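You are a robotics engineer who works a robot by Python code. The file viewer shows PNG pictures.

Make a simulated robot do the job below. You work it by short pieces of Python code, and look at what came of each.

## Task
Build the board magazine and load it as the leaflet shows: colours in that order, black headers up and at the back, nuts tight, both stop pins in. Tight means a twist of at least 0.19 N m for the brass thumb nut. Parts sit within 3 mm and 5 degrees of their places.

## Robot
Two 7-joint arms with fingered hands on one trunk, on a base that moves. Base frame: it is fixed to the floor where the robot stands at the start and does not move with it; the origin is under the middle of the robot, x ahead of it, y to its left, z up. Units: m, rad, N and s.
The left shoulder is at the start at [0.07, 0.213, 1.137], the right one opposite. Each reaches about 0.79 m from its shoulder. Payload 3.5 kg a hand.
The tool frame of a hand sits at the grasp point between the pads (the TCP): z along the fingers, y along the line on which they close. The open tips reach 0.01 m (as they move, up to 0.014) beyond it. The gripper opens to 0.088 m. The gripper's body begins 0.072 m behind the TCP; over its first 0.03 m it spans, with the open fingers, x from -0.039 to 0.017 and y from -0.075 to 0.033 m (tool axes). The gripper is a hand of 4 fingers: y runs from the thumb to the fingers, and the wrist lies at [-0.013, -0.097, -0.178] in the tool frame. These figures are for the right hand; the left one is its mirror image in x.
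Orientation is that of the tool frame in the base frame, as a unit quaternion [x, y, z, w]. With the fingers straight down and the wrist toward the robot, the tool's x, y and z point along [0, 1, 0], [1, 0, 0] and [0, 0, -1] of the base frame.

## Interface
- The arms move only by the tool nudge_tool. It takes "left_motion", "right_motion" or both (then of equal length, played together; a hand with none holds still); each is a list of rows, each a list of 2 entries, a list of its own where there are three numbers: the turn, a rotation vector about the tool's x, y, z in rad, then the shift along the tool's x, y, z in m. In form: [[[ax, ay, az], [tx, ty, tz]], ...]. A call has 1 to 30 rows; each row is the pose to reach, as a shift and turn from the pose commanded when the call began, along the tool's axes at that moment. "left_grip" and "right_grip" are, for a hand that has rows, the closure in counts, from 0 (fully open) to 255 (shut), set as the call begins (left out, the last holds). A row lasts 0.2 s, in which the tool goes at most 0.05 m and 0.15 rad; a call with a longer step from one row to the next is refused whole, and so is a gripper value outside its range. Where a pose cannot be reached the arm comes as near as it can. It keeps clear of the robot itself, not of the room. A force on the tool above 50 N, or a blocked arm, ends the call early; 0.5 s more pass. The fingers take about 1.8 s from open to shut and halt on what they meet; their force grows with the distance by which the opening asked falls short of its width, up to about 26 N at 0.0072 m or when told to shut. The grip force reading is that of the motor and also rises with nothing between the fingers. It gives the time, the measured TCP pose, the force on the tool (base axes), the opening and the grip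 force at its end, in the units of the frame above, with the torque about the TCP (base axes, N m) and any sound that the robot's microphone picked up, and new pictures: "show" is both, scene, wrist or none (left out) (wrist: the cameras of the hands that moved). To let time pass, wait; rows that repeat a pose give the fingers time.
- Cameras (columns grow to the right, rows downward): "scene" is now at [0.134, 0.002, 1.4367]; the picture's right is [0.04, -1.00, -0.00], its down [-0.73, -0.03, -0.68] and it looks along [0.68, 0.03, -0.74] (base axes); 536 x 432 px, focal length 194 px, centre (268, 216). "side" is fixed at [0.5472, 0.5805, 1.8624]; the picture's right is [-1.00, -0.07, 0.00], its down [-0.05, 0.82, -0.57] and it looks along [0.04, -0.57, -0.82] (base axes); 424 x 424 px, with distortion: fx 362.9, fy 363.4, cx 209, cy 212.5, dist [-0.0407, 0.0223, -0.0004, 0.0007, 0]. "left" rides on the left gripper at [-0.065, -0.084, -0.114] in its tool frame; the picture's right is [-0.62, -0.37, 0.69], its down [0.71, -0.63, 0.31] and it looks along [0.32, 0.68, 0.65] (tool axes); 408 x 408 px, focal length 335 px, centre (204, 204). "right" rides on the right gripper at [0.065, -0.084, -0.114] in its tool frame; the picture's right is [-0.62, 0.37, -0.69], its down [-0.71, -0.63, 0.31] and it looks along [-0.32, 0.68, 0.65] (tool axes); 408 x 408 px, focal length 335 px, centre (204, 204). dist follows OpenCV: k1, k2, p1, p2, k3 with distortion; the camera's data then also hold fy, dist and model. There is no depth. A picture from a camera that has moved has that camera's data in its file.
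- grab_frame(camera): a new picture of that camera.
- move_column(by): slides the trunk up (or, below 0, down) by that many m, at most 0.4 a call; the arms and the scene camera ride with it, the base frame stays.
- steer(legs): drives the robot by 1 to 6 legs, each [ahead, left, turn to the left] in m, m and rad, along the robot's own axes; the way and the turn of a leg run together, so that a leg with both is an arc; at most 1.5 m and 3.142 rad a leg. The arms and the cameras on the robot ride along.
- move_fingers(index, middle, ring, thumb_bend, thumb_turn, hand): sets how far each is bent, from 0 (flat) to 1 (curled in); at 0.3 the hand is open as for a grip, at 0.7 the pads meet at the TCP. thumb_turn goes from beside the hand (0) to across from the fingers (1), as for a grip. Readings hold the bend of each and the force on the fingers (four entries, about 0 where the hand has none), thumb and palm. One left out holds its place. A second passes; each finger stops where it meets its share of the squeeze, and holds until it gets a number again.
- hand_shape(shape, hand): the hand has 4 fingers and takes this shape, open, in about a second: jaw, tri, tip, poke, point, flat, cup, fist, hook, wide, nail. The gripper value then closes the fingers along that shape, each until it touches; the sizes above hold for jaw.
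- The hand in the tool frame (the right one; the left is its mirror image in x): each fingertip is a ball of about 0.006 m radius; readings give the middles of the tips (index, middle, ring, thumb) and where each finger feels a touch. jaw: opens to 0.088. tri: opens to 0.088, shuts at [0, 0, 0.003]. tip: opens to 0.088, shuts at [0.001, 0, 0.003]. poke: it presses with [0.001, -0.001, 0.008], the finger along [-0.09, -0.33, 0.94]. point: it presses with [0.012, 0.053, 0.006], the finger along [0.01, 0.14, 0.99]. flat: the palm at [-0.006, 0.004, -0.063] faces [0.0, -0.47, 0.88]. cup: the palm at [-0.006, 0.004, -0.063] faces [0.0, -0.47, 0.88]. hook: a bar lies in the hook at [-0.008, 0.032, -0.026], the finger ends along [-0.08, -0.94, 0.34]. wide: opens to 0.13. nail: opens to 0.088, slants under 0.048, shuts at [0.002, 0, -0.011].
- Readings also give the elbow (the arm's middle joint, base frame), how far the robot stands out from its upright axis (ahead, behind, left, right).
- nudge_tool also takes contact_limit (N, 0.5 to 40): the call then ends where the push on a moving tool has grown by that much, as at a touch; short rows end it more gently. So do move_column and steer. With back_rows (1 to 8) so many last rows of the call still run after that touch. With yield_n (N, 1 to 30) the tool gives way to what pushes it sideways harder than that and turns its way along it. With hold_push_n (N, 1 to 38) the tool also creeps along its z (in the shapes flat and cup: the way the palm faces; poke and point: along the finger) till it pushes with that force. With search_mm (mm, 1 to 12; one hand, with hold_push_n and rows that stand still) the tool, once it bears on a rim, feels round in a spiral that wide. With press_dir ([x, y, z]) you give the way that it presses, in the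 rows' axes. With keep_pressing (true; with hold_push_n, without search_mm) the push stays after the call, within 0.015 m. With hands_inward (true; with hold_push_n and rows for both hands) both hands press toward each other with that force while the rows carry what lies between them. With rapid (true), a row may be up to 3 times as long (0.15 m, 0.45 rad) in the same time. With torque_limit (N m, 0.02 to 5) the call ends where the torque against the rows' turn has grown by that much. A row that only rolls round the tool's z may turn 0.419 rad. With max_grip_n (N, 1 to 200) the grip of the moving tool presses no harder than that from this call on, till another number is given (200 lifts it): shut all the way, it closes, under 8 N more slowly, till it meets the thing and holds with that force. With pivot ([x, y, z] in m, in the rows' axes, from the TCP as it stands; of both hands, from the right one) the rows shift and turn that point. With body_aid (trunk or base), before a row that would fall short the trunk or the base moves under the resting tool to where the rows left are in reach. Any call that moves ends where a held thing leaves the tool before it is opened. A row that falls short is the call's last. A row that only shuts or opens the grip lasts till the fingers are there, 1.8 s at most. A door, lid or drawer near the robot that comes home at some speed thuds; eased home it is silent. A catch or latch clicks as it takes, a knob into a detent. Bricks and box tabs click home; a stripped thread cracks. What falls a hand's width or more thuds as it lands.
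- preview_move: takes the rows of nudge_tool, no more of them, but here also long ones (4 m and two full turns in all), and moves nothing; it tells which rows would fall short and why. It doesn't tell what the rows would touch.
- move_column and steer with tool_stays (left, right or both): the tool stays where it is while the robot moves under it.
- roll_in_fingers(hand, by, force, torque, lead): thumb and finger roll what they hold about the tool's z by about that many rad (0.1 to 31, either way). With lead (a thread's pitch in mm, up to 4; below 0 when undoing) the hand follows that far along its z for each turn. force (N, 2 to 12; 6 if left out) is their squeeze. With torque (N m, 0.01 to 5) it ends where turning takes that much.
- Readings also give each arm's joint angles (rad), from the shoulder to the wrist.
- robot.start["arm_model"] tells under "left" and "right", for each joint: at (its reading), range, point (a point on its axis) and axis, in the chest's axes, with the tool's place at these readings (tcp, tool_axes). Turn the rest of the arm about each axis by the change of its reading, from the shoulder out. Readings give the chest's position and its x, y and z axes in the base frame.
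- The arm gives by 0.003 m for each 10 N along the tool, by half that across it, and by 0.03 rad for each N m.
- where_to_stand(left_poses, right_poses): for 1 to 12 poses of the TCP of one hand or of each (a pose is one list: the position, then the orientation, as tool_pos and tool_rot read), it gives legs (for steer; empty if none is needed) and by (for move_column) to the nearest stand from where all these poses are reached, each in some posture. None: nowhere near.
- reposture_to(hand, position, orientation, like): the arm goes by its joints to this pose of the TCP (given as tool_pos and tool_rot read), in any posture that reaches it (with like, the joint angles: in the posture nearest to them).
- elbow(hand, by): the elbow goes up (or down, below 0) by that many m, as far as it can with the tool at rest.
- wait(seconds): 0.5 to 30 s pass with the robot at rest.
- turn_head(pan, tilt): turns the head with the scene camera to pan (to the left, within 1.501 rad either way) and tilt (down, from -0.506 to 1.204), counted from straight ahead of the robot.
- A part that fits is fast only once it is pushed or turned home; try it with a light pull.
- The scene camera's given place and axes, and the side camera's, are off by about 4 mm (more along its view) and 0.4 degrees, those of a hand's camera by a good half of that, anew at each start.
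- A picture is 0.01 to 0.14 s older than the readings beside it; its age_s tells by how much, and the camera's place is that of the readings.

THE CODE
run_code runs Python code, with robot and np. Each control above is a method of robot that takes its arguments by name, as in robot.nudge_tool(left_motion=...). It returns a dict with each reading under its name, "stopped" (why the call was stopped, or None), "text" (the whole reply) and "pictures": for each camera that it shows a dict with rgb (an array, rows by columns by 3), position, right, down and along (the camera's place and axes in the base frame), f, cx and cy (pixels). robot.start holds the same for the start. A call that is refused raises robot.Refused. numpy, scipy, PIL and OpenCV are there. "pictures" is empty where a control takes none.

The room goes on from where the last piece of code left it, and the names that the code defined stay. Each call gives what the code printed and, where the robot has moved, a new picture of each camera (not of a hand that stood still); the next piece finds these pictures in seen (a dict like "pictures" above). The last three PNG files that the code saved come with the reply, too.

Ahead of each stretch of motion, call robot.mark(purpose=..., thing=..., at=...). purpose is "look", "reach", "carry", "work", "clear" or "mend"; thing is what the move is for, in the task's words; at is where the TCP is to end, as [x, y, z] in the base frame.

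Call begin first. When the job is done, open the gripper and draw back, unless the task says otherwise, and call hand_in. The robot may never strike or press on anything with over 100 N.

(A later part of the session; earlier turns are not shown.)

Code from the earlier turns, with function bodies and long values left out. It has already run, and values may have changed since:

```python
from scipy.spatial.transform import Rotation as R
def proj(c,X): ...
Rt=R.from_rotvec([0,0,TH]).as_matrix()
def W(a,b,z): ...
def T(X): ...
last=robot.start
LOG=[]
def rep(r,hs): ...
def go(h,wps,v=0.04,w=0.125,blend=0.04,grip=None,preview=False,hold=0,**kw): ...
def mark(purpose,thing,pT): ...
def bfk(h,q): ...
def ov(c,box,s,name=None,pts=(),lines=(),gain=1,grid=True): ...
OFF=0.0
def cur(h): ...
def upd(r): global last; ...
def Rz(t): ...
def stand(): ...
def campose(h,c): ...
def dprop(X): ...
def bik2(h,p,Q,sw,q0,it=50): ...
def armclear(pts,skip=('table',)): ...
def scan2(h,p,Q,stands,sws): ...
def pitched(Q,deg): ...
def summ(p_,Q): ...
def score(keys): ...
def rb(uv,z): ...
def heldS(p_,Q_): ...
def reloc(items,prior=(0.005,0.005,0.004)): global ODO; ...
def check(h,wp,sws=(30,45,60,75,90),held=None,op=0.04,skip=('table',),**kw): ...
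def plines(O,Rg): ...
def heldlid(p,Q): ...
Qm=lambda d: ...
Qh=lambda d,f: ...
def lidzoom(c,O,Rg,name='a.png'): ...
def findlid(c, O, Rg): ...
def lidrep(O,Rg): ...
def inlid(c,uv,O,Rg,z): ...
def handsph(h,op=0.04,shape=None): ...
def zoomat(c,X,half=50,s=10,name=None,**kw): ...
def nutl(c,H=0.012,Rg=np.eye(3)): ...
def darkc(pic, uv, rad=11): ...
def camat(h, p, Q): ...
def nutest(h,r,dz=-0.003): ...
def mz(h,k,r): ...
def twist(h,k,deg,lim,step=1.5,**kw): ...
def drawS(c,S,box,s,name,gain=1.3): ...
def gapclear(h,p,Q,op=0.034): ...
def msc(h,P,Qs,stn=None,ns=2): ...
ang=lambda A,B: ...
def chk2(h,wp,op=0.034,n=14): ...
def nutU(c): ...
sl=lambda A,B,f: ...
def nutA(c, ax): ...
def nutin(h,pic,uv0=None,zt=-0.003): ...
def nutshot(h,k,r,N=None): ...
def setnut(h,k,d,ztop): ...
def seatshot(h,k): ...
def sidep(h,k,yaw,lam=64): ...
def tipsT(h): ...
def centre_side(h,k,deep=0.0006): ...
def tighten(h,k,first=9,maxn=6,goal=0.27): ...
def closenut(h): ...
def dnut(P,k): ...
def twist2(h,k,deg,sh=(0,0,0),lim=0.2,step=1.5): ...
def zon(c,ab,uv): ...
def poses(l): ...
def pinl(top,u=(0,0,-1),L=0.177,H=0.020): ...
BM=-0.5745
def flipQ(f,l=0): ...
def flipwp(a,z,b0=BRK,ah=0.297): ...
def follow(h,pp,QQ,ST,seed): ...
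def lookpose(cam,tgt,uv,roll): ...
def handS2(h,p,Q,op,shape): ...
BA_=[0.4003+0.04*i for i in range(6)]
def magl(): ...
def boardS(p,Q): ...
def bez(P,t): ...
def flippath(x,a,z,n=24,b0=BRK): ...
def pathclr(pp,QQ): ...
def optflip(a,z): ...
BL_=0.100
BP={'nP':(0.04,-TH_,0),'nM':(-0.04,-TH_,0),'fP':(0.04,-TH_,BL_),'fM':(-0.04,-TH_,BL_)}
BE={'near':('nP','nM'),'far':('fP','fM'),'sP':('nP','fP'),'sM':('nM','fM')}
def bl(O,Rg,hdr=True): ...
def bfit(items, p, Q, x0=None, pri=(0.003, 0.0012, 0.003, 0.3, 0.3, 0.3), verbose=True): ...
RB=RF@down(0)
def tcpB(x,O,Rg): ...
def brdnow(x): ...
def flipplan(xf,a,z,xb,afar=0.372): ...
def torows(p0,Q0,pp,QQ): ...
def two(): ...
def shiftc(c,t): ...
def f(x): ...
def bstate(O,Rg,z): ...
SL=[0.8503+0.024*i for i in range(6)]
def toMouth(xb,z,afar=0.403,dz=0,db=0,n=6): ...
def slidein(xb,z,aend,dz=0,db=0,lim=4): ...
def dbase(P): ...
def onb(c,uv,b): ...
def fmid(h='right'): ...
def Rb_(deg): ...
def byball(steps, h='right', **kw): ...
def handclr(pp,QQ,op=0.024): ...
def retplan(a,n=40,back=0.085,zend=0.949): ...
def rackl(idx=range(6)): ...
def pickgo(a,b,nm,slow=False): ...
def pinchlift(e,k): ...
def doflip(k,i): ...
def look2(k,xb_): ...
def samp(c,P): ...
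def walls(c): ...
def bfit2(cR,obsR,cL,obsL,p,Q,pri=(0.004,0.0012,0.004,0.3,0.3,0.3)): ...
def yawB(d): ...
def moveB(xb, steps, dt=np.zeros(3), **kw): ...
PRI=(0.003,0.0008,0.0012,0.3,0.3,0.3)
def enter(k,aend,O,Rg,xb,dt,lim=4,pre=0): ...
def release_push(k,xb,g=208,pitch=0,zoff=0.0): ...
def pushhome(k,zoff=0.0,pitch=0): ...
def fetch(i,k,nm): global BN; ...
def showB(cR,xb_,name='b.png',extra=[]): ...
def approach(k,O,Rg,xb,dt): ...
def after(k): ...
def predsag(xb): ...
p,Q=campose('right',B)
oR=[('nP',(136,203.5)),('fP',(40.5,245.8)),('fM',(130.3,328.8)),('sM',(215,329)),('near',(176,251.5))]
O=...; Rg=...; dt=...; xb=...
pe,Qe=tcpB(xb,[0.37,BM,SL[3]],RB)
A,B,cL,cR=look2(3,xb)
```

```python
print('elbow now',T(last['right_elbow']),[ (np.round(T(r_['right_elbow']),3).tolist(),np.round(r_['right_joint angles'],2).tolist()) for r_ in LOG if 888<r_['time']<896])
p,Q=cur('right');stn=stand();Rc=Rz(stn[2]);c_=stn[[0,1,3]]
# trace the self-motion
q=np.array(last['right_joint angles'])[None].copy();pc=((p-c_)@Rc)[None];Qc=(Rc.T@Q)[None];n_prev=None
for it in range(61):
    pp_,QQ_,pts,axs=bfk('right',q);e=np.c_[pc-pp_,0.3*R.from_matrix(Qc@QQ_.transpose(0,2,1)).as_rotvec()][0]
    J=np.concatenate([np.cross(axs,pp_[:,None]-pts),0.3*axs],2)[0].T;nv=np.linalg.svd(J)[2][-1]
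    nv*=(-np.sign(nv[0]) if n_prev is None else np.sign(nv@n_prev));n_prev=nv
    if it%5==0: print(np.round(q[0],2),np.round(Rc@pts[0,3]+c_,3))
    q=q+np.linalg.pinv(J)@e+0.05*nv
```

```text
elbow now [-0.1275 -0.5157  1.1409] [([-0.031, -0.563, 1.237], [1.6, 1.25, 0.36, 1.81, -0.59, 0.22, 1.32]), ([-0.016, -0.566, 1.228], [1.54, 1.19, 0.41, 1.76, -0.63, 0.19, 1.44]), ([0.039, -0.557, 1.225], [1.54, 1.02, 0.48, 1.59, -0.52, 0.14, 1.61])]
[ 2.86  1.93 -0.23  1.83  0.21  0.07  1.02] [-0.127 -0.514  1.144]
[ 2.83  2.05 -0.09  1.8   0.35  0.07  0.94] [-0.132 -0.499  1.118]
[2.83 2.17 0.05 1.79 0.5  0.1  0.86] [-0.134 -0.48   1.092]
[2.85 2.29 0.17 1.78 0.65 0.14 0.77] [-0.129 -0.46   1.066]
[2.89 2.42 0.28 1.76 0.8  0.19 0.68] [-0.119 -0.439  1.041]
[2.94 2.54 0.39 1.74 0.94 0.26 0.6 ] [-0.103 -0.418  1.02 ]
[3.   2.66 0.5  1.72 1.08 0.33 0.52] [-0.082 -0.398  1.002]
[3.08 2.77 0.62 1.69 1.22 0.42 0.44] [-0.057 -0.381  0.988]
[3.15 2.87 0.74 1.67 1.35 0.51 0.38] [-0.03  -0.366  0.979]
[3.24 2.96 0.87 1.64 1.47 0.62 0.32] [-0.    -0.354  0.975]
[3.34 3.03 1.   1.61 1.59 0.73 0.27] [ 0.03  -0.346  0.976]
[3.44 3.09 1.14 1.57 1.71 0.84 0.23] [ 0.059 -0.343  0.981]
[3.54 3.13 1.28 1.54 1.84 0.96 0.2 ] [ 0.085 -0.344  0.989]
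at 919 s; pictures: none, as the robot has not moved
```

```python
def selfmotion(p,Q,q0,sgn,n=61,stn=None):
    stn=stand() if stn is None else stn;Rc=Rz(stn[2]);c_=stn[[0,1,3]];q=np.array(q0)[None].copy();pc=((p-c_)@Rc)[None];Qc=(Rc.T@Q)[None];n_prev=None
    for it in range(n):
        for j in range(6):
            pp_,QQ_,pts,axs=bfk('right',q);e=np.c_[pc-pp_,0.3*R.from_matrix(Qc@QQ_.transpose(0,2,1)).as_rotvec()][0]
            J=np.concatenate([np.cross(axs,pp_[:,None]-pts),0.3*axs],2)[0].T;q=q+np.clip(np.linalg.pinv(J,rcond=1e-3)@e,-0.1,0.1)
        nv=np.linalg.svd(J)[2][-1];nv*=(sgn*np.sign(nv[1]) if n_prev is None else np.sign(nv@n_prev));n_prev=nv
        if it%5==0: print(np.round(q[0],2),np.round(Rc@pts[0,3]+c_,3),round(np.linalg.norm(e),4))
        q=q+0.05*nv
selfmotion(p,Q,last['right_joint angles'],-1,n=71)
print('other');selfmotion(p,Q,[1.54,1.19,0.41,1.76,-0.63,0.19,1.44],1,n=71)
```

```text
[ 2.87  1.94 -0.24  1.81  0.22  0.05  1.02] [-0.126 -0.514  1.142] 0.0
[ 2.96  1.86 -0.42  1.81  0.11  0.05  1.08] [-0.118 -0.525  1.16 ] 0.0
[ 3.09  1.8  -0.61  1.81  0.03  0.04  1.13] [-0.111 -0.533  1.173] 0.0
[ 3.23  1.76 -0.8   1.81 -0.03  0.04  1.16] [-0.104 -0.538  1.183] 0.0
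[ 3.38  1.74 -0.99  1.81 -0.07  0.04  1.19] [-0.099 -0.541  1.19 ] 0.0
[ 3.54  1.73 -1.17  1.81 -0.11  0.05  1.21] [-0.094 -0.544  1.195] 0.0
[ 3.7   1.72 -1.36  1.81 -0.14  0.05  1.23] [-0.09  -0.546  1.2  ] 0.0
[ 3.87  1.72 -1.55  1.81 -0.17  0.05  1.24] [-0.086 -0.548  1.205] 0.0
[ 4.03  1.72 -1.74  1.81 -0.2   0.05  1.26] [-0.081 -0.55   1.209] 0.0
[ 4.19  1.73 -1.92  1.81 -0.23  0.06  1.28] [-0.077 -0.552  1.213] 0.0
[ 4.35  1.74 -2.11  1.8  -0.27  0.06  1.3 ] [-0.071 -0.554  1.218] 0.0
[ 4.5   1.76 -2.3   1.8  -0.31  0.06  1.32] [-0.064 -0.556  1.223] 0.0
[ 4.65  1.79 -2.49  1.8  -0.36  0.07  1.35] [-0.055 -0.558  1.23 ] 0.0
[ 4.78  1.84 -2.68  1.8  -0.43  0.09  1.4 ] [-0.042 -0.56   1.238] 0.0
[ 4.88  1.92 -2.86  1.79 -0.53  0.11  1.45] [-0.023 -0.562  1.249] 0.0
other
[ 1.7   1.26  0.37  1.79 -0.48  0.1   1.43] [-0.033 -0.561  1.244] 0.0
[ 1.58  1.33  0.55  1.8  -0.4   0.08  1.38] [-0.049 -0.559  1.234] 0.0
[ 1.44  1.37  0.74  1.8  -0.34  0.07  1.34] [-0.06  -0.557  1.227] 0.0
[ 1.29  1.39  0.93  1.8  -0.29  0.06  1.31] [-0.068 -0.555  1.221] 0.0
[ 1.13  1.41  1.12  1.81 -0.25  0.06  1.29] [-0.074 -0.553  1.216] 0.0
[ 0.97  1.42  1.31  1.81 -0.22  0.05  1.27] [-0.079 -0.551  1.211] 0.0
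[ 0.81  1.42  1.49  1.81 -0.19  0.05  1.25] [-0.083 -0.549  1.207] 0.0
[ 0.65  1.42  1.68  1.81 -0.16  0.05  1.24] [-0.088 -0.547  1.203] 0.0
[ 0.49  1.42  1.87  1.81 -0.13  0.05  1.22] [-0.092 -0.545  1.198] 0.0
[ 0.33  1.41  2.06  1.81 -0.09  0.05  1.2 ] [-0.096 -0.543  1.193] 0.0
[ 0.17  1.39  2.24  1.81 -0.05  0.04  1.18] [-0.101 -0.54   1.187] 0.0
[ 0.02  1.36  2.43  1.81 -0.    0.04  1.15] [-0.107 -0.536  1.179] 0.0
[-0.12  1.32  2.62  1.81  0.06  0.04  1.11] [-0.114 -0.53   1.168] 0.0
[-0.23  1.25  2.81  1.81  0.16  0.05  1.05] [-0.122 -0.521  1.152] 0.0
[-0.29  1.15  2.98  1.8   0.28  0.06  0.98] [-0.129 -0.507  1.131] 0.0
at 919 s; pictures: none, as the robot has not moved
```

```python
stn=stand();Rc=Rz(stn[2]);c_=stn[[0,1,3]]
def ikq(p,Q,q0,n=40):
    q=np.array(q0,float)[None].copy();pc=((p-c_)@Rc)[None];Qc=(Rc.T@Q)[None]
    for j in range(n):
        pp_,QQ_,pts,axs=bfk('right',q);e=np.c_[pc-pp_,0.3*R.from_matrix(Qc@QQ_.transpose(0,2,1)).as_rotvec()][0]
        J=np.concatenate([np.cross(axs,pp_[:,None]-pts),0.3*axs],2)[0].T;q=q+np.clip(J.T@np.linalg.solve(J@J.T+1e-6*np.eye(6),e),-0.08,0.08)
    return q[0],np.linalg.norm(e)
def jline(qa,qb,n=21):
    q=qa+np.linspace(0,1,n)[:,None]*(qb-qa);pp_,QQ_,pts,_=bfk('right',q);return pp_@Rc.T+c_,Rc@QQ_
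q0=np.array(last['right_joint angles'])
for back in (0,0.02,0.04,0.06,0.08):
    ps=p-[back,0,0];qa,e=ikq(ps,Q,q0)
    for seed in ([1.54,1.19,0.41,1.76,-0.63,0.19,1.44],[1.3,1.39,0.93,1.8,-0.29,0.06,1.31],[2.0,1.2,0.0,1.8,-0.5,0.1,1.4]):
      for b2 in (back,0.02):
        qb,e2=ikq(p-[b2,0,0],Q,seed);P_,Q_=jline(qa,qb);far=P_+Q_@np.array([0,0,0.09]);d=far-(p+Q@[0,0,0.09])
        print(back,b2,np.round(qa,2),np.round(qb,2),'far a max %.0f min %.0f; b %.0f %.0f; z %.0f %.0f'%tuple(1000*np.array([d[:,0].max(),d[:,0].min(),d[:,1].min(),d[:,1].max(),d[:,2].min(),d[:,2].max()])))
```

```text
0 0 [ 2.87  1.94 -0.24  1.81  0.22  0.05  1.02] [ 1.7   1.26  0.36  1.79 -0.48  0.1   1.43] far a max 0 min -54; b -83 0; z -2 16
0 0.02 [ 2.87  1.94 -0.24  1.81  0.22  0.05  1.02] [ 1.73  1.33  0.33  1.82 -0.48  0.07  1.37] far a max 0 min -56; b -71 0; z -2 11
0 0 [ 2.87  1.94 -0.24  1.81  0.22  0.05  1.02] [ 1.3   1.39  0.93  1.8  -0.29  0.06  1.31] far a max 0 min -61; b -88 0; z -1 20
0 0.02 [ 2.87  1.94 -0.24  1.81  0.22  0.05  1.02] [ 1.29  1.45  0.91  1.83 -0.31  0.04  1.28] far a max 0 min -65; b -79 0; z -2 16
0 0 [ 2.87  1.94 -0.24  1.81  0.22  0.05  1.02] [ 1.78  1.14  0.15  1.78 -0.63  0.14  1.51] far a max 0 min -55; b -89 0; z -3 17
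0 0.02 [ 2.87  1.94 -0.24  1.81  0.22  0.05  1.02] [ 1.82  1.22  0.12  1.81 -0.62  0.1   1.45] far a max 0 min -57; b -76 -0; z -3 12
0.02 0.02 [ 2.73  1.87 -0.19  1.84  0.12  0.02  1.04] [ 1.73  1.33  0.33  1.82 -0.48  0.07  1.37] far a max -20 min -55; b -56 0; z -1 10
0.02 0.02 [ 2.73  1.87 -0.19  1.84  0.12  0.02  1.04] [ 1.73  1.33  0.33  1.82 -0.48  0.07  1.37] far a max -20 min -55; b -56 0; z -1 10
0.02 0.02 [ 2.73  1.87 -0.19  1.84  0.12  0.02  1.04] [ 1.29  1.45  0.91  1.83 -0.31  0.04  1.28] far a max -20 min -62; b -62 0; z -0 14
0.02 0.02 [ 2.73  1.87 -0.19  1.84  0.12  0.02  1.04] [ 1.29  1.45  0.91  1.83 -0.31  0.04  1.28] far a max -20 min -62; b -62 0; z -0 14
0.02 0.02 [ 2.73  1.87 -0.19  1.84  0.12  0.02  1.04] [ 1.82  1.22  0.12  1.81 -0.62  0.1   1.45] far a max -20 min -56; b -60 0; z -1 10
0.02 0.02 [ 2.73  1.87 -0.19  1.84  0.12  0.02  1.04] [ 1.82  1.22  0.12  1.81 -0.62  0.1   1.45] far a max -20 min -56; b -60 0; z -1 10
0.04 0.04 [ 2.57  1.79 -0.14  1.87 -0.   -0.01  1.08] [ 1.78  1.41  0.28  1.85 -0.46  0.03  1.31] far a max -40 min -59; b -31 0; z 0 5
0.04 0.02 [ 2.57  1.79 -0.14  1.87 -0.   -0.01  1.08] [ 1.73  1.33  0.33  1.82 -0.48  0.07  1.37] far a max -20 min -56; b -40 0; z 0 8
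0.04 0.04 [ 2.57  1.79 -0.14  1.87 -0.   -0.01  1.08] [ 1.28  1.5   0.89  1.86 -0.32  0.01  1.25] far a max -40 min -64; b -38 0; z -0 9
0.04 0.02 [ 2.57  1.79 -0.14  1.87 -0.   -0.01  1.08] [ 1.29  1.45  0.91  1.83 -0.31  0.04  1.28] far a max -20 min -60; b -44 0; z 0 11
0.04 0.04 [ 2.57  1.79 -0.14  1.87 -0.   -0.01  1.08] [ 1.88  1.28  0.06  1.84 -0.62  0.07  1.39] far a max -40 min -59; b -34 0; z -0 4
0.04 0.02 [ 2.57  1.79 -0.14  1.87 -0.   -0.01  1.08] [ 1.82  1.22  0.12  1.81 -0.62  0.1   1.45] far a max -20 min -57; b -44 0; z -0 7
0.06 0.06 [ 2.35  1.87  0.11  1.89  0.07 -0.04  1.02] [ 1.87  1.51  0.23  1.88 -0.4  -0.01  1.24] far a max -60 min -69; b -16 0; z -0 1
0.06 0.02 [ 2.35  1.87  0.11  1.89  0.07 -0.04  1.02] [ 1.73  1.33  0.33  1.82 -0.48  0.07  1.37] far a max -20 min -66; b -34 0; z -0 5
0.06 0.06 [ 2.35  1.87  0.11  1.89  0.07 -0.04  1.02] [ 1.27  1.55  0.87  1.88 -0.34 -0.02  1.21] far a max -60 min -82; b -34 0; z -0 7
0.06 0.02 [ 2.35  1.87  0.11  1.89  0.07 -0.04  1.02] [ 1.29  1.45  0.91  1.83 -0.31  0.04  1.28] far a max -20 min -73; b -44 0; z -0 11
0.06 0.06 [ 2.35  1.87  0.11  1.89  0.07 -0.04  1.02] [ 1.97  1.34 -0.05  1.86 -0.62  0.03  1.35] far a max -60 min -67; b -16 0; z -3 -0
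0.06 0.02 [ 2.35  1.87  0.11  1.89  0.07 -0.04  1.02] [ 1.82  1.22  0.12  1.81 -0.62  0.1   1.45] far a max -20 min -64; b -34 0; z -1 3
0.08 0.08 [ 2.23  1.95  0.27  1.91  0.13 -0.07  0.96] [ 2.03  1.74  0.23  1.91 -0.16 -0.07  1.09] far a max -80 min -82; b -3 -0; z -0 0
0.08 0.02 [ 2.23  1.95  0.27  1.91  0.13 -0.07  0.96] [ 1.73  1.33  0.33  1.82 -0.48  0.07  1.37] far a max -20 min -81; b -32 -0; z -0 3
0.08 0.08 [ 2.23  1.95  0.27  1.91  0.13 -0.07  0.96] [ 1.26  1.6   0.85  1.9  -0.36 -0.05  1.18] far a max -80 min -100; b -31 -0; z 0 6
0.08 0.02 [ 2.23  1.95  0.27  1.91  0.13 -0.07  0.96] [ 1.29  1.45  0.91  1.83 -0.31  0.04  1.28] far a max -20 min -89; b -46 0; z 0 11
0.08 0.08 [ 2.23  1.95  0.27  1.91  0.13 -0.07  0.96] [ 2.11  1.38 -0.21  1.88 -0.63 -0.    1.31] far a max -74 min -80; b -0 1; z -7 0
0.08 0.02 [ 2.23  1.95  0.27  1.91  0.13 -0.07  0.96] [ 1.82  1.22  0.12  1.81 -0.62  0.1   1.45] far a max -20 min -80; b -29 -0; z -3 0
at 919 s; pictures: none, as the robot has not moved
```

```python
import inspect
print([j['range'] for j in robot.start['arm_model']['right']['joints']] if 'joints' in robot.start['arm_model']['right'] else robot.start['arm_model']['right'])
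print(xb,dt,BP,BE,PRI)
print(cur('right'),stand())
```

```text
{'at': [2.82185, -0.15219, -1.26013, 1.94849, -1.14773, -0.47682, -0.23422], 'range': [[-1.15192, 2.96706], [-0.40143, 2.56563], [-2.56563, 2.56563], [0.03491, 2.51327], [-1.46608, 1.46608], [-2.00713, 2.00713], [-3.00197, 3.00197]], 'point': [[0.0671, -0.1445, 0.0005], [0.0671, -0.212, 0.0005], [0.0944, -0.1985, 0.0836], [0.1677, -0.1942, 0.2788], [0.2235, -0.4064, 0.2366], [0.2881, -0.4142, 0.205], [0.3214, -0.4142, 0.1612]], 'axis': [[0.0, -1.0, 0.0008], [0.9501, -0.0003, -0.3119], [0.3082, 0.1524, 0.939], [0.8902, 0.302, -0.3412], [-0.4103, 0.2053, -0.8885], [-0.1846, -0.9728, -0.1396], [0.6051, -0.0006, -0.7961]], 'slides': [False, False, False, False, False, False, False], 'tcp': [0.3857, -0.4017, 0.0275], 'tool_axes': [[-0.0001, 1.0, -0.0009], [1.0, 0.0001, 0.0042], [0.0042, -0.0009, -1.0]], '_ax': array([[ 0.    , -1.    ,  0.0008],
       [ 0.9501, -0.0003, -0.3119],
       [ 0.3082,  0.1524,  0.939 ],
       [ 0.8902,  0.302 , -0.3412],
       [-0.4103,  0.2053, -0.8885],
       [-0.1846, -0.9728, -0.1396],
       [ 0.6051, -0.0006, -0.7961]]), '_pt': array([[ 0.0671, -0.1445,  0.0005],
       [ 0.0671, -0.212 ,  0.0005],
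       [ 0.0944, -0.1985,  0.0836],
       [ 0.1677, -0.1942,  0.2788],
       [ 0.2235, -0.4064,  0.2366],
       [ 0.2881, -0.4142,  0.205 ],
       [ 0.3214, -0.4142,  0.1612]]), '_at': array([ 2.8218, -0.1522, -1.2601,  1.9485, -1.1477, -0.4768, -0.2342]), '_rg': array([[-1.1519,  2.9671],
       [-0.4014,  2.5656],
       [-2.5656,  2.5656],
       [ 0.0349,  2.5133],
       [-1.4661,  1.4661],
       [-2.0071,  2.0071],
       [-3.002 ,  3.002 ]]), '_R': array([[-0.0001,  1.    ,  0.0042],
       [ 1.    ,  0.0001, -0.0009],
       [-0.0009,  0.0042, -1.    ]])}
[ 0.0004 -0.0015  0.0032 -0.047   0.0362  0.0174] [-0.0011 -0.0011  0.0021] {'nP': (0.04, -0.001, 0), 'nM': (-0.04, -0.001, 0), 'fP': (0.04, -0.001, 0.1), 'fM': (-0.04, -0.001, 0.1)} {'near': ('nP', 'nM'), 'far': ('fP', 'fM'), 'sP': ('nP', 'fP'), 'sM': ('nM', 'fM')} (0.003, 0.0008, 0.0012, 0.3, 0.3, 0.3)
(array([ 0.314 , -0.569 ,  0.9178]), array([[-0.004 ,  0.0447,  0.999 ],
       [-0.9998, -0.0185, -0.0032],
       [ 0.0183, -0.9988,  0.0448]])) [ 0.0108 -0.0445 -0.4161  1.257 ]
at 919 s; pictures: none, as the robot has not moved
```

```python
stn=stand();Rc=Rz(stn[2]);c_=stn[[0,1,3]]
p,Q=cur('right');q0=np.array(last['right_joint angles'])
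print('fk chk',jline(q0,q0,2)[0][0],p)
for back0,back1 in [(0,0.02),(0.03,0.03),(0.04,0.025),(0.05,0.03)]:
    qa,e0=ikq(p-[back0,0,0],Q,q0)
    for like in ([1.73,1.33,0.33,1.82,-0.48,0.07,1.37],[1.5,1.1,0.5,1.8,-0.6,0.07,1.4]):
        qb,e1=ikq(p-[back1,0,0],Q,like)
        pp,QQ=jline(qa,qb)
        D=pathclr(pp,QQ)
        print(back0,back1,np.round(qa,2),np.round(qb,2),round(e0,4),round(e1,4),'dev',np.round((pp-p).min(0)*1000),np.round((pp-p).max(0)*1000),'rot',np.round(np.degrees(R.from_matrix(QQ@Q.T).magnitude().max()),1),{k:int(v.min()*1000) for k,v in D.items()})
```

```text
fk chk [ 0.3144 -0.5641  0.9217] [ 0.314  -0.569   0.9178]
0 0.02 [ 2.87  1.94 -0.24  1.81  0.22  0.05  1.02] [ 1.73  1.33  0.33  1.82 -0.48  0.07  1.37] 0.0 0.0 dev [-55. -61.  -1.] [ 0.  0. 15.] rot 9.1 {'rack': 85, 'mag': 3, 'lid': 40, 'handle': 62, 'rodFL': 57, 'table': 72, 'left': 123}
0 0.02 [ 2.87  1.94 -0.24  1.81  0.22  0.05  1.02] [ 1.71  1.34  0.36  1.83 -0.46  0.07  1.36] 0.0 0.0 dev [-55. -61.  -1.] [ 0.  0. 15.] rot 9.1 {'rack': 85, 'mag': 3, 'lid': 40, 'handle': 62, 'rodFL': 57, 'table': 72, 'left': 123}
0.03 0.03 [ 2.66  1.84 -0.17  1.85  0.07  0.01  1.06] [ 1.75  1.37  0.31  1.84 -0.47  0.05  1.34] 0.0 0.0 dev [-56. -38.   0.] [-30.   0.  10.] rot 5.6 {'rack': 85, 'mag': 33, 'lid': 46, 'handle': 78, 'rodFL': 69, 'table': 92, 'left': 126}
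0.03 0.03 [ 2.66  1.84 -0.17  1.85  0.07  0.01  1.06] [ 1.74  1.38  0.32  1.84 -0.46  0.05  1.34] 0.0 0.0 dev [-56. -38.   0.] [-30.   0.  10.] rot 5.6 {'rack': 85, 'mag': 33, 'lid': 46, 'handle': 78, 'rodFL': 69, 'table': 92, 'left': 126}
0.04 0.025 [ 2.57  1.79 -0.14  1.87 -0.   -0.01  1.08] [ 1.74  1.35  0.32  1.83 -0.47  0.06  1.36] 0.0 0.0 dev [-56. -34.   0.] [-25.   0.  10.] rot 5.0 {'rack': 85, 'mag': 28, 'lid': 45, 'handle': 75, 'rodFL': 66, 'table': 90, 'left': 126}
0.04 0.025 [ 2.57  1.79 -0.14  1.87 -0.   -0.01  1.08] [ 1.73  1.36  0.34  1.83 -0.46  0.06  1.35] 0.0 0.0 dev [-56. -34.   0.] [-25.   0.  10.] rot 5.0 {'rack': 85, 'mag': 28, 'lid': 45, 'handle': 75, 'rodFL': 66, 'table': 90, 'left': 126}
0.05 0.03 [ 2.45  1.86  0.03  1.88  0.07 -0.02  1.03] [ 1.75  1.37  0.31  1.84 -0.47  0.05  1.34] 0.0 0.0 dev [-62. -30.  -0.] [-30.  -0.   8.] rot 4.7 {'rack': 85, 'mag': 33, 'lid': 47, 'handle': 78, 'rodFL': 69, 'table': 92, 'left': 124}
0.05 0.03 [ 2.45  1.86  0.03  1.88  0.07 -0.02  1.03] [ 1.74  1.38  0.32  1.84 -0.46  0.05  1.34] 0.0 0.0 dev [-62. -30.  -0.] [-30.  -0.   8.] rot 4.7 {'rack': 85, 'mag': 33, 'lid': 47, 'handle': 78, 'rodFL': 69, 'table': 92, 'left': 124}
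at 919 s; pictures: none, as the robot has not moved
```

```python
p,Q=cur('right')
pt=p-[0.028,0,0]
mark('mend','blue board',pt)
r=go('right',[(p-[0.04,0,0],Q)],v=0.02)
quat=R.from_matrix(Rt@Q).as_quat()
print(quat,r['right_tool_rot'])
try:
    r=upd(robot.reposture_to(hand='right',position=[float(x) for x in W(*pt)],orientation=[float(x) for x in quat],like=[1.73,1.36,0.34,1.83,-0.46,0.06,1.35]))
    rep(r,['right']);print(r['right_fingertips'])
except robot.Refused as e: print('refused',e)
A,B,cL,cR=look2(3,xb)
p,Q=campose('right',B);print(p,Q)
```

```text
right t919.9 T [ 0.2741 -0.5707  0.9191] F [ 0.2 -0.1 -0.1] M [-0.01  0.03  0.01] w 0.0 gf 10.9 ff [4.0, 5.4, 0.0, 0.1, 8.9, 0.0] q [ 2.51  1.82 -0.05  1.9   0.04  0.01  1.06] stopped: None
    right_touch: [[0.0072, 0.0003, 0.0022], [-0.0069, 0.0005, 0.0031], -, [-0.0006, -0.0025, 0.0018]] | right joints allow a turn about the tool's z of: [0.873, -2.094]
    err mm [ 0.2 -0.5  1.3] deg [ 0.06 -0.02 -0.12]
[-0.565   0.398  -0.427   0.5831] [-0.564, 0.398, -0.428, 0.584]
right t922.0 T [ 0.2855 -0.5694  0.9181] F [-0.1  0.4 -0.5] M [-0.02  0.02  0.02] w 0.0003 gf 11.0 ff [4.3, 5.6, 0.0, 0.0, 9.6, 0.0] q [ 1.75  1.37  0.31  1.86 -0.47  0.07  1.33] stopped: None
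    right_touch: [[0.0074, 0.0001, 0.0028], [-0.0063, 0.0002, 0.0031], -, [-0.0014, -0.0017, 0.0004]]
[[0.0067, 0.0043, 0.0031], [-0.0072, 0.0032, 0.0027], [-0.0207, -0.0036, -0.0552], [-0.0008, -0.0054, 0.003]]
box (239, 146, 343, 250) scale 9.5
[ 0.2872 -0.5686  0.9169] [[-0.0038  0.046   0.9989]
 [-0.9998 -0.0173 -0.003 ]
 [ 0.0172 -0.9988  0.0461]]
at 922 s; pictures: scene, right, side, b.png, a.png
```

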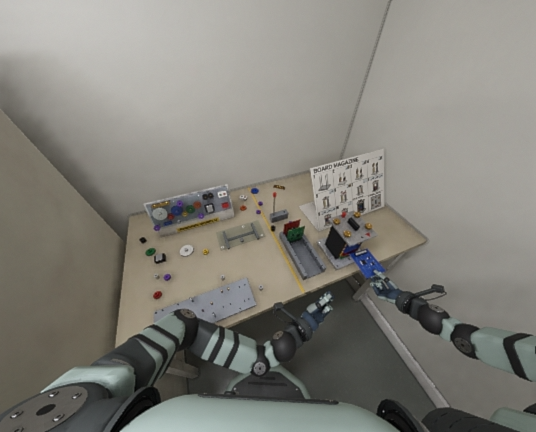

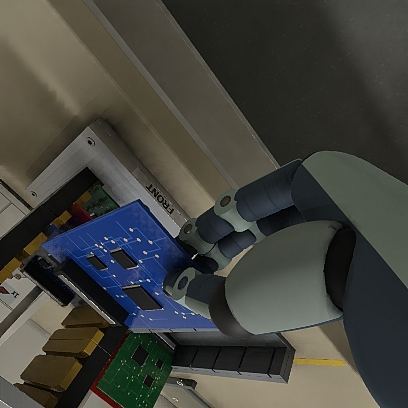

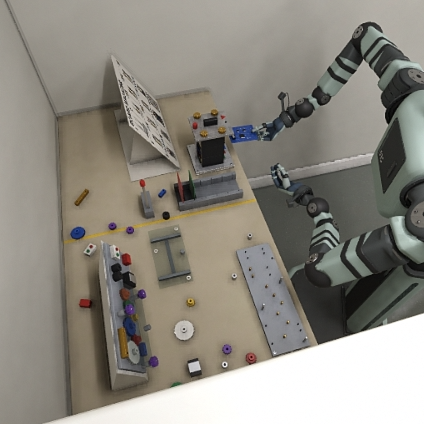

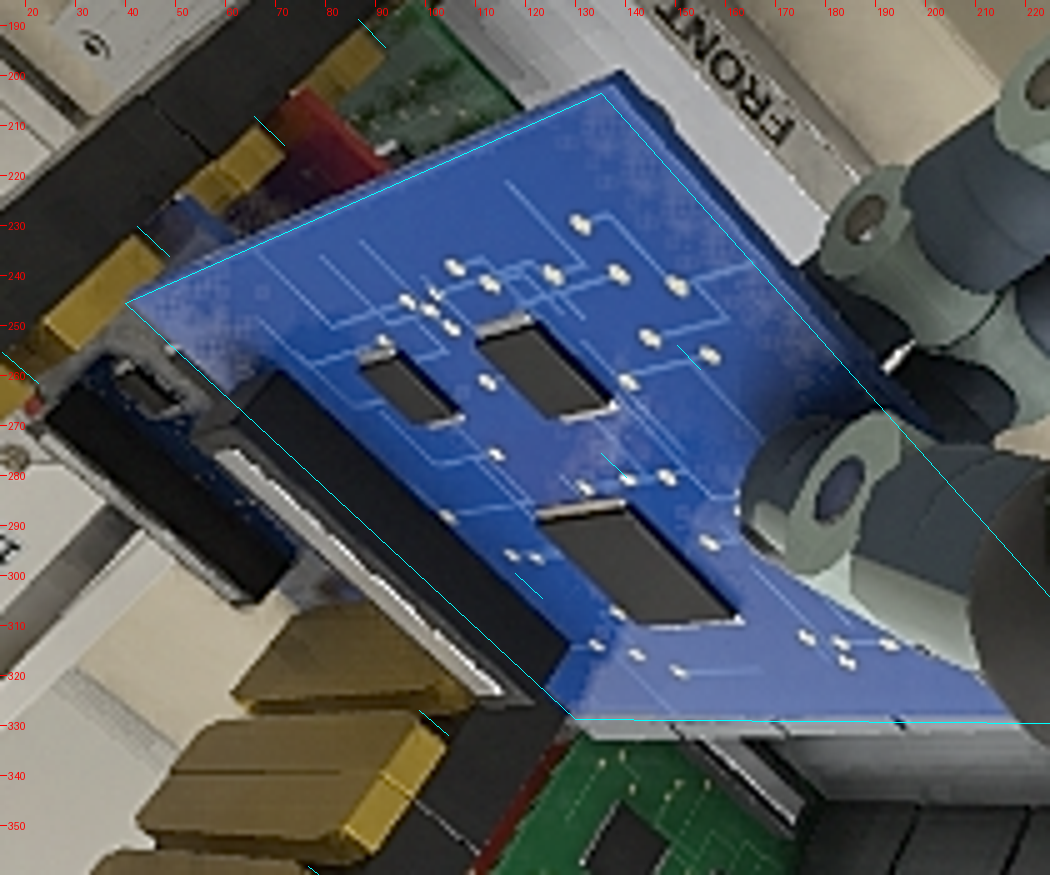

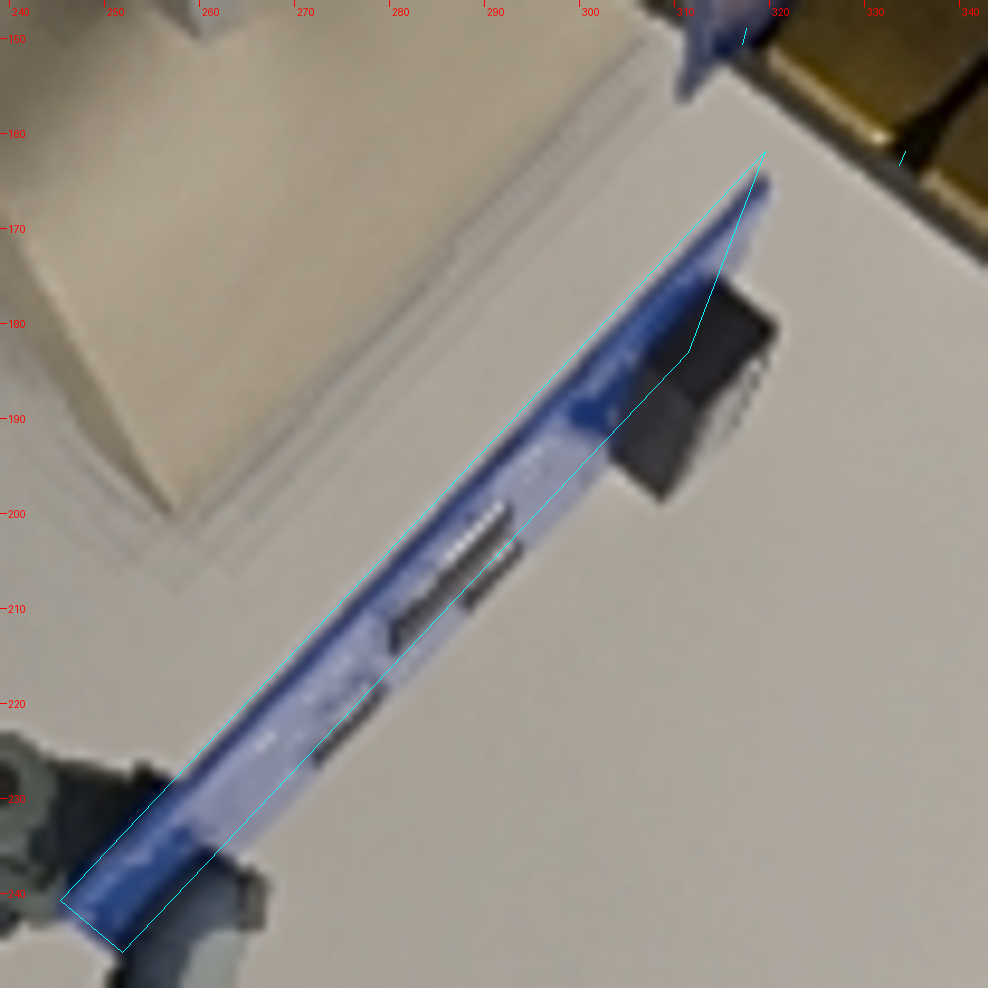

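```python
from scipy.ndimage import map_coordinates
def prof(c,u0,u1,n=(-5,5.1,0.5),ts=(0.25,0.5,0.75),L=3):
    u0=np.array(u0,float);u1=np.array(u1,float);d=(u1-u0)/np.linalg.norm(u1-u0);nn=np.array([-d[1],d[0]]);s=np.arange(*n)
    for t in ts:
        m=u0+t*(u1-u0);P=m+s[:,None,None]*nn+np.linspace(-L,L,7)[None,:,None]*d
        v=np.stack([map_coordinates(c['rgb'][...,k].astype(float),[P[...,1]-0.5,P[...,0]-0.5],order=1).mean(1) for k in range(3)],1)
        print('m',np.round(m,1),'n',np.round(nn,2));print('  R',v[:,0].astype(int))
prof(cL,(319.5,162),(245.5,240.5),n=(-8,3.1,0.5),ts=(0.15,0.5,0.7))
ov(cL,(235,150,335,250),10,name='a.png',gain=1.3)
```

```text
m [308.4 173.8] n [-0.73 -0.69]
  R [ 19  18  16  15  14  15  22  29  36  43  49  48  45  61  98 137 154 156 154 153 152 152 152]
m [282.5 201.2] n [-0.73 -0.69]
  R [ 81  66  54  56  83 121 135 117 100  89  75  55  40  44  75 119 150 154 152 150 149 149 148]
m [267.7 217. ] n [-0.73 -0.69]
  R [107 105 103 104 107 111 116 119 116 108  93  68  47  44  68 109 142 152 152 150 149 148 148]
at 922 s; pictures: a.png
```

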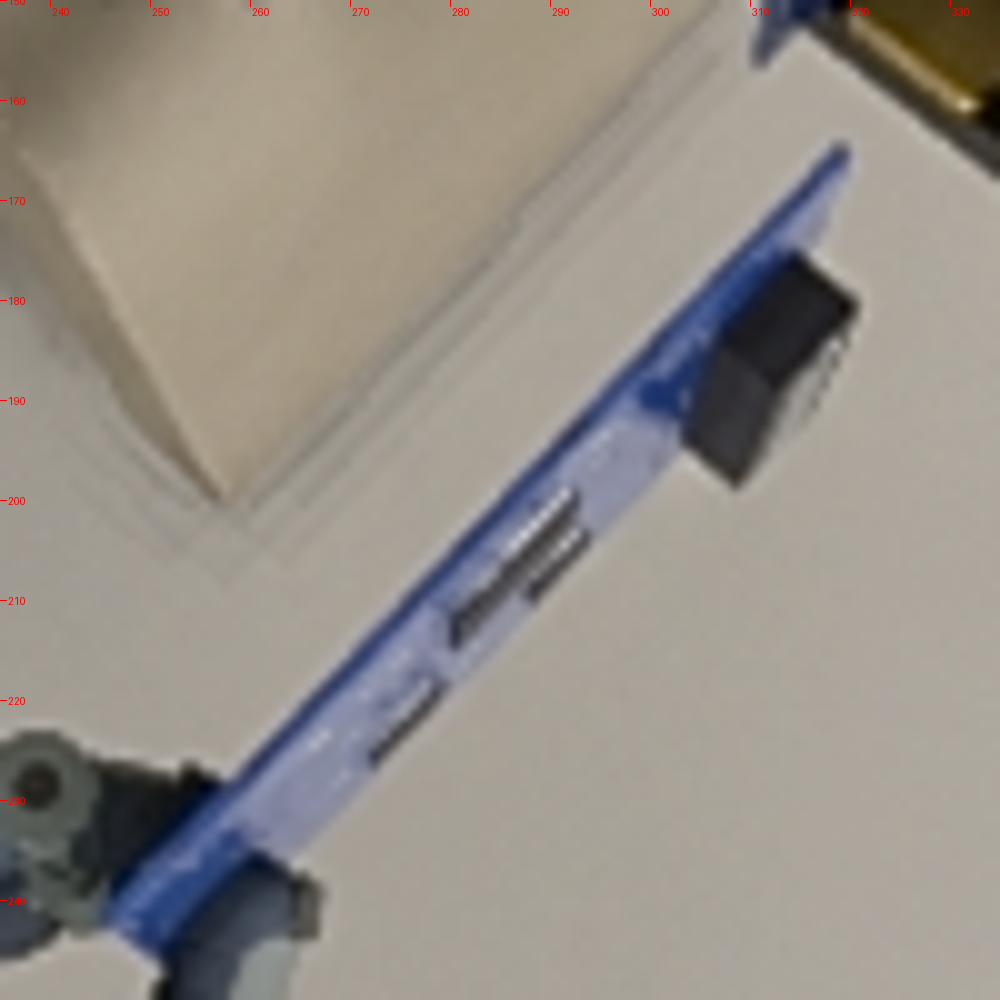

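```python
print(OFF)
p,Q=campose('right',B)
O,Rg,xb,dt=bfit2(cR,oR,cL,[('fM',(320.2,165.6)),('sM',(284.5,203.1)),('sM',(269.7,218.9)),('sP',(283,217.3))],p,Q,pri=PRI);bstate(O,Rg,SL[3])
```

```text
0.0
in hand mm [ 0.4 -1.7  3. ] deg [-2.8  2.1  0.9] shift [-1.4 -1.   2.5] res [-0.7  0.5 -0.3 -0.1  0.1 -0.1 -0.6 -1.3  0.1 -0.5  0.1  0.1 -0.3] walls {1: 8, -1: 9} [0.3, -0.3]
far centre [ 0.3762 -0.5735  0.921 ] off b,z mm [ 1.  -1.3] near off [ 5.  -1.1] rot err deg (a,b,z) [-0.1  0.1 -2.3]
at 922 s; pictures: none, as the robot has not moved
```

```python
r=approach(3,O,Rg,xb,dt)
A,B,cL,cR=look2(3,xb)
O,Rg=brdnow(xb)
uv=[proj(cL,(O+Rg@np.array(BP[k]))@Rt.T) for k in ('fM','nM')];print(uv)
prof(cL,uv[0],uv[1],n=(-8,3.1,0.5),ts=(0.5,0.7))
```

```text
right t923.4 T [ 0.314  -0.5702  0.9184] F [-0.4 -0.9 -0.3] M [-0.02  0.03  0.  ] w 0.0003 gf 11.4 ff [4.4, 5.7, 0.0, 0.1, 9.7, 0.1] q [ 1.71  1.27  0.36  1.81 -0.48  0.11  1.41] stopped: None
    right_touch: [[0.007, -0.0003, 0.0029], [-0.0067, 0.0003, 0.0035], -, [-0.0008, -0.0025, 0.0009]] | right joints allow a turn about the tool's z of: [1.222, -2.443]
box (258, 127, 362, 231) scale 9.5
[array([340.6239, 141.2596]), array([266.2593, 220.2895])]
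m [303.4 180.8] n [-0.73 -0.69]
  R [ 68  53  47  63  99 126 112  93  85  76  61  46  45  70 112 147 157 155 153 152 152 151 152]
m [288.6 196.6] n [-0.73 -0.69]
  R [125 121 117 116 117 118 119 120 118 108  85  59  45  56  90 128 149 154 153 152 151 151 152]
at 923 s; pictures: scene, right, side, b.png, a.png
```

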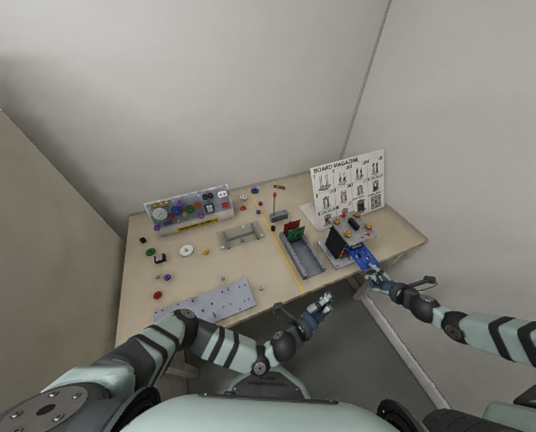

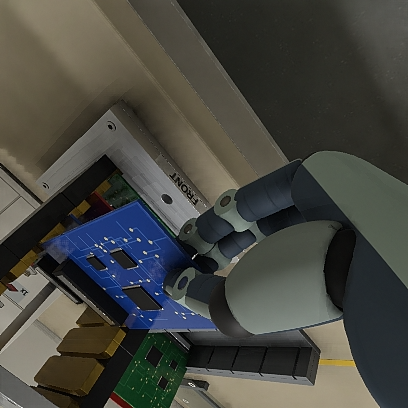

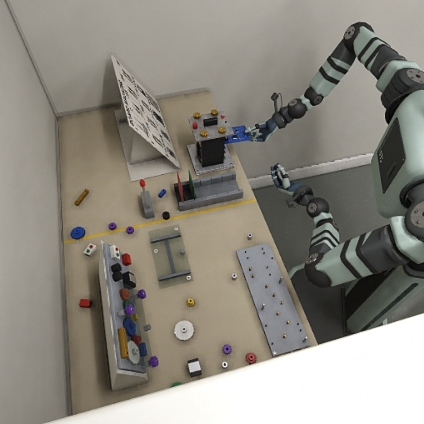

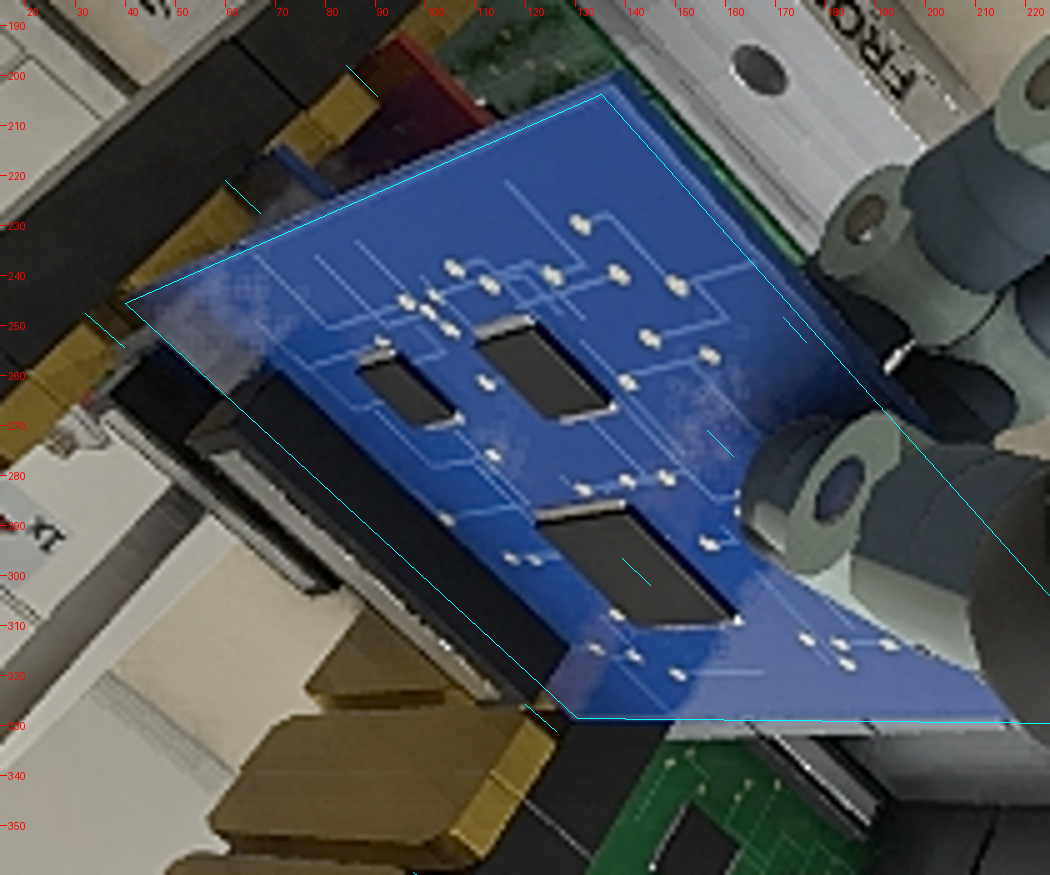

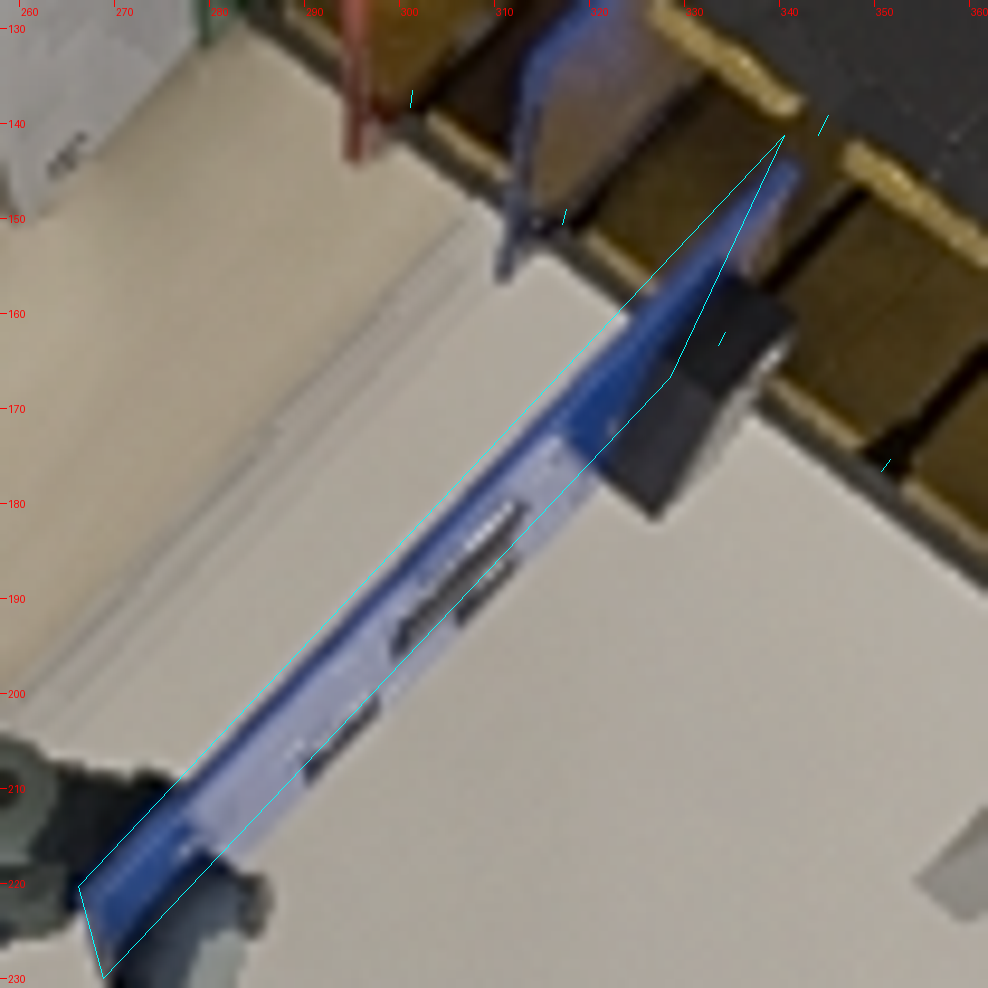

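```python
p,Q=campose('right',B)
O,Rg,xb,dt=bfit2(cR,oR,cL,[('fM',(342.2,145.2)),('sM',(303.4+0.73*3.1,180.8+0.69*3.1)),('sM',(288.6+0.73*2.95,196.6+0.69*2.95)),('sP',(297.6,201.2))],p,Q,pri=PRI);bstate(O,Rg,SL[3])
fr=O+Rg@[0,0,BL_]
assert abs(fr[1]-BM)<0.003 and abs(fr[2]-SL[3])<0.003
r=enter(3,0.470,O,Rg,xb,dt,pre=1)
A,B,cL,cR=after(3)
```

```text
in hand mm [ 0.4 -1.6  3.2] deg [-2.8  2.   1.2] shift [-1.2 -1.2  2.4] res [-0.7  0.1 -0.1 -0.2 -0.2  0.2 -0.9 -1.3 -0.2 -1.  -0.1 -0.   0.9] walls {1: 8, -1: 8} [0.5, -0.5]
far centre [ 0.404  -0.575   0.9221] off b,z mm [-0.5 -0.2] near off [ 3.4 -0.2] rot err deg (a,b,z) [ 0.1  0.  -2.2]
right t927.7 T [ 0.3796 -0.5748  0.9183] F [ 1.1 -0.4 -0.4] M [-0.01  0.   -0.01] w 0.0002 gf 11.1 ff [4.1, 5.2, 0.0, 0.0, 9.0, 0.0] q [ 1.64  1.07  0.46  1.65 -0.45  0.1   1.58] stopped: None
    right_touch: [[0.0079, 0.0001, 0.0029], [-0.007, -0.0001, 0.0025], -, [-0.0012, -0.0022, 0.0007]] | right joints allow a turn about the tool's z of: [1.92, -1.396]
far centre [ 0.4709 -0.5752  0.9196] off b,z mm [-0.7 -2.7] near off [-0.2 -2.7] rot err deg (a,b,z) [ 0.4 -0.  -0.3]
box (274, 123, 370, 219) scale 10
at 928 s; pictures: scene, right, side, b.png, a.png
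```

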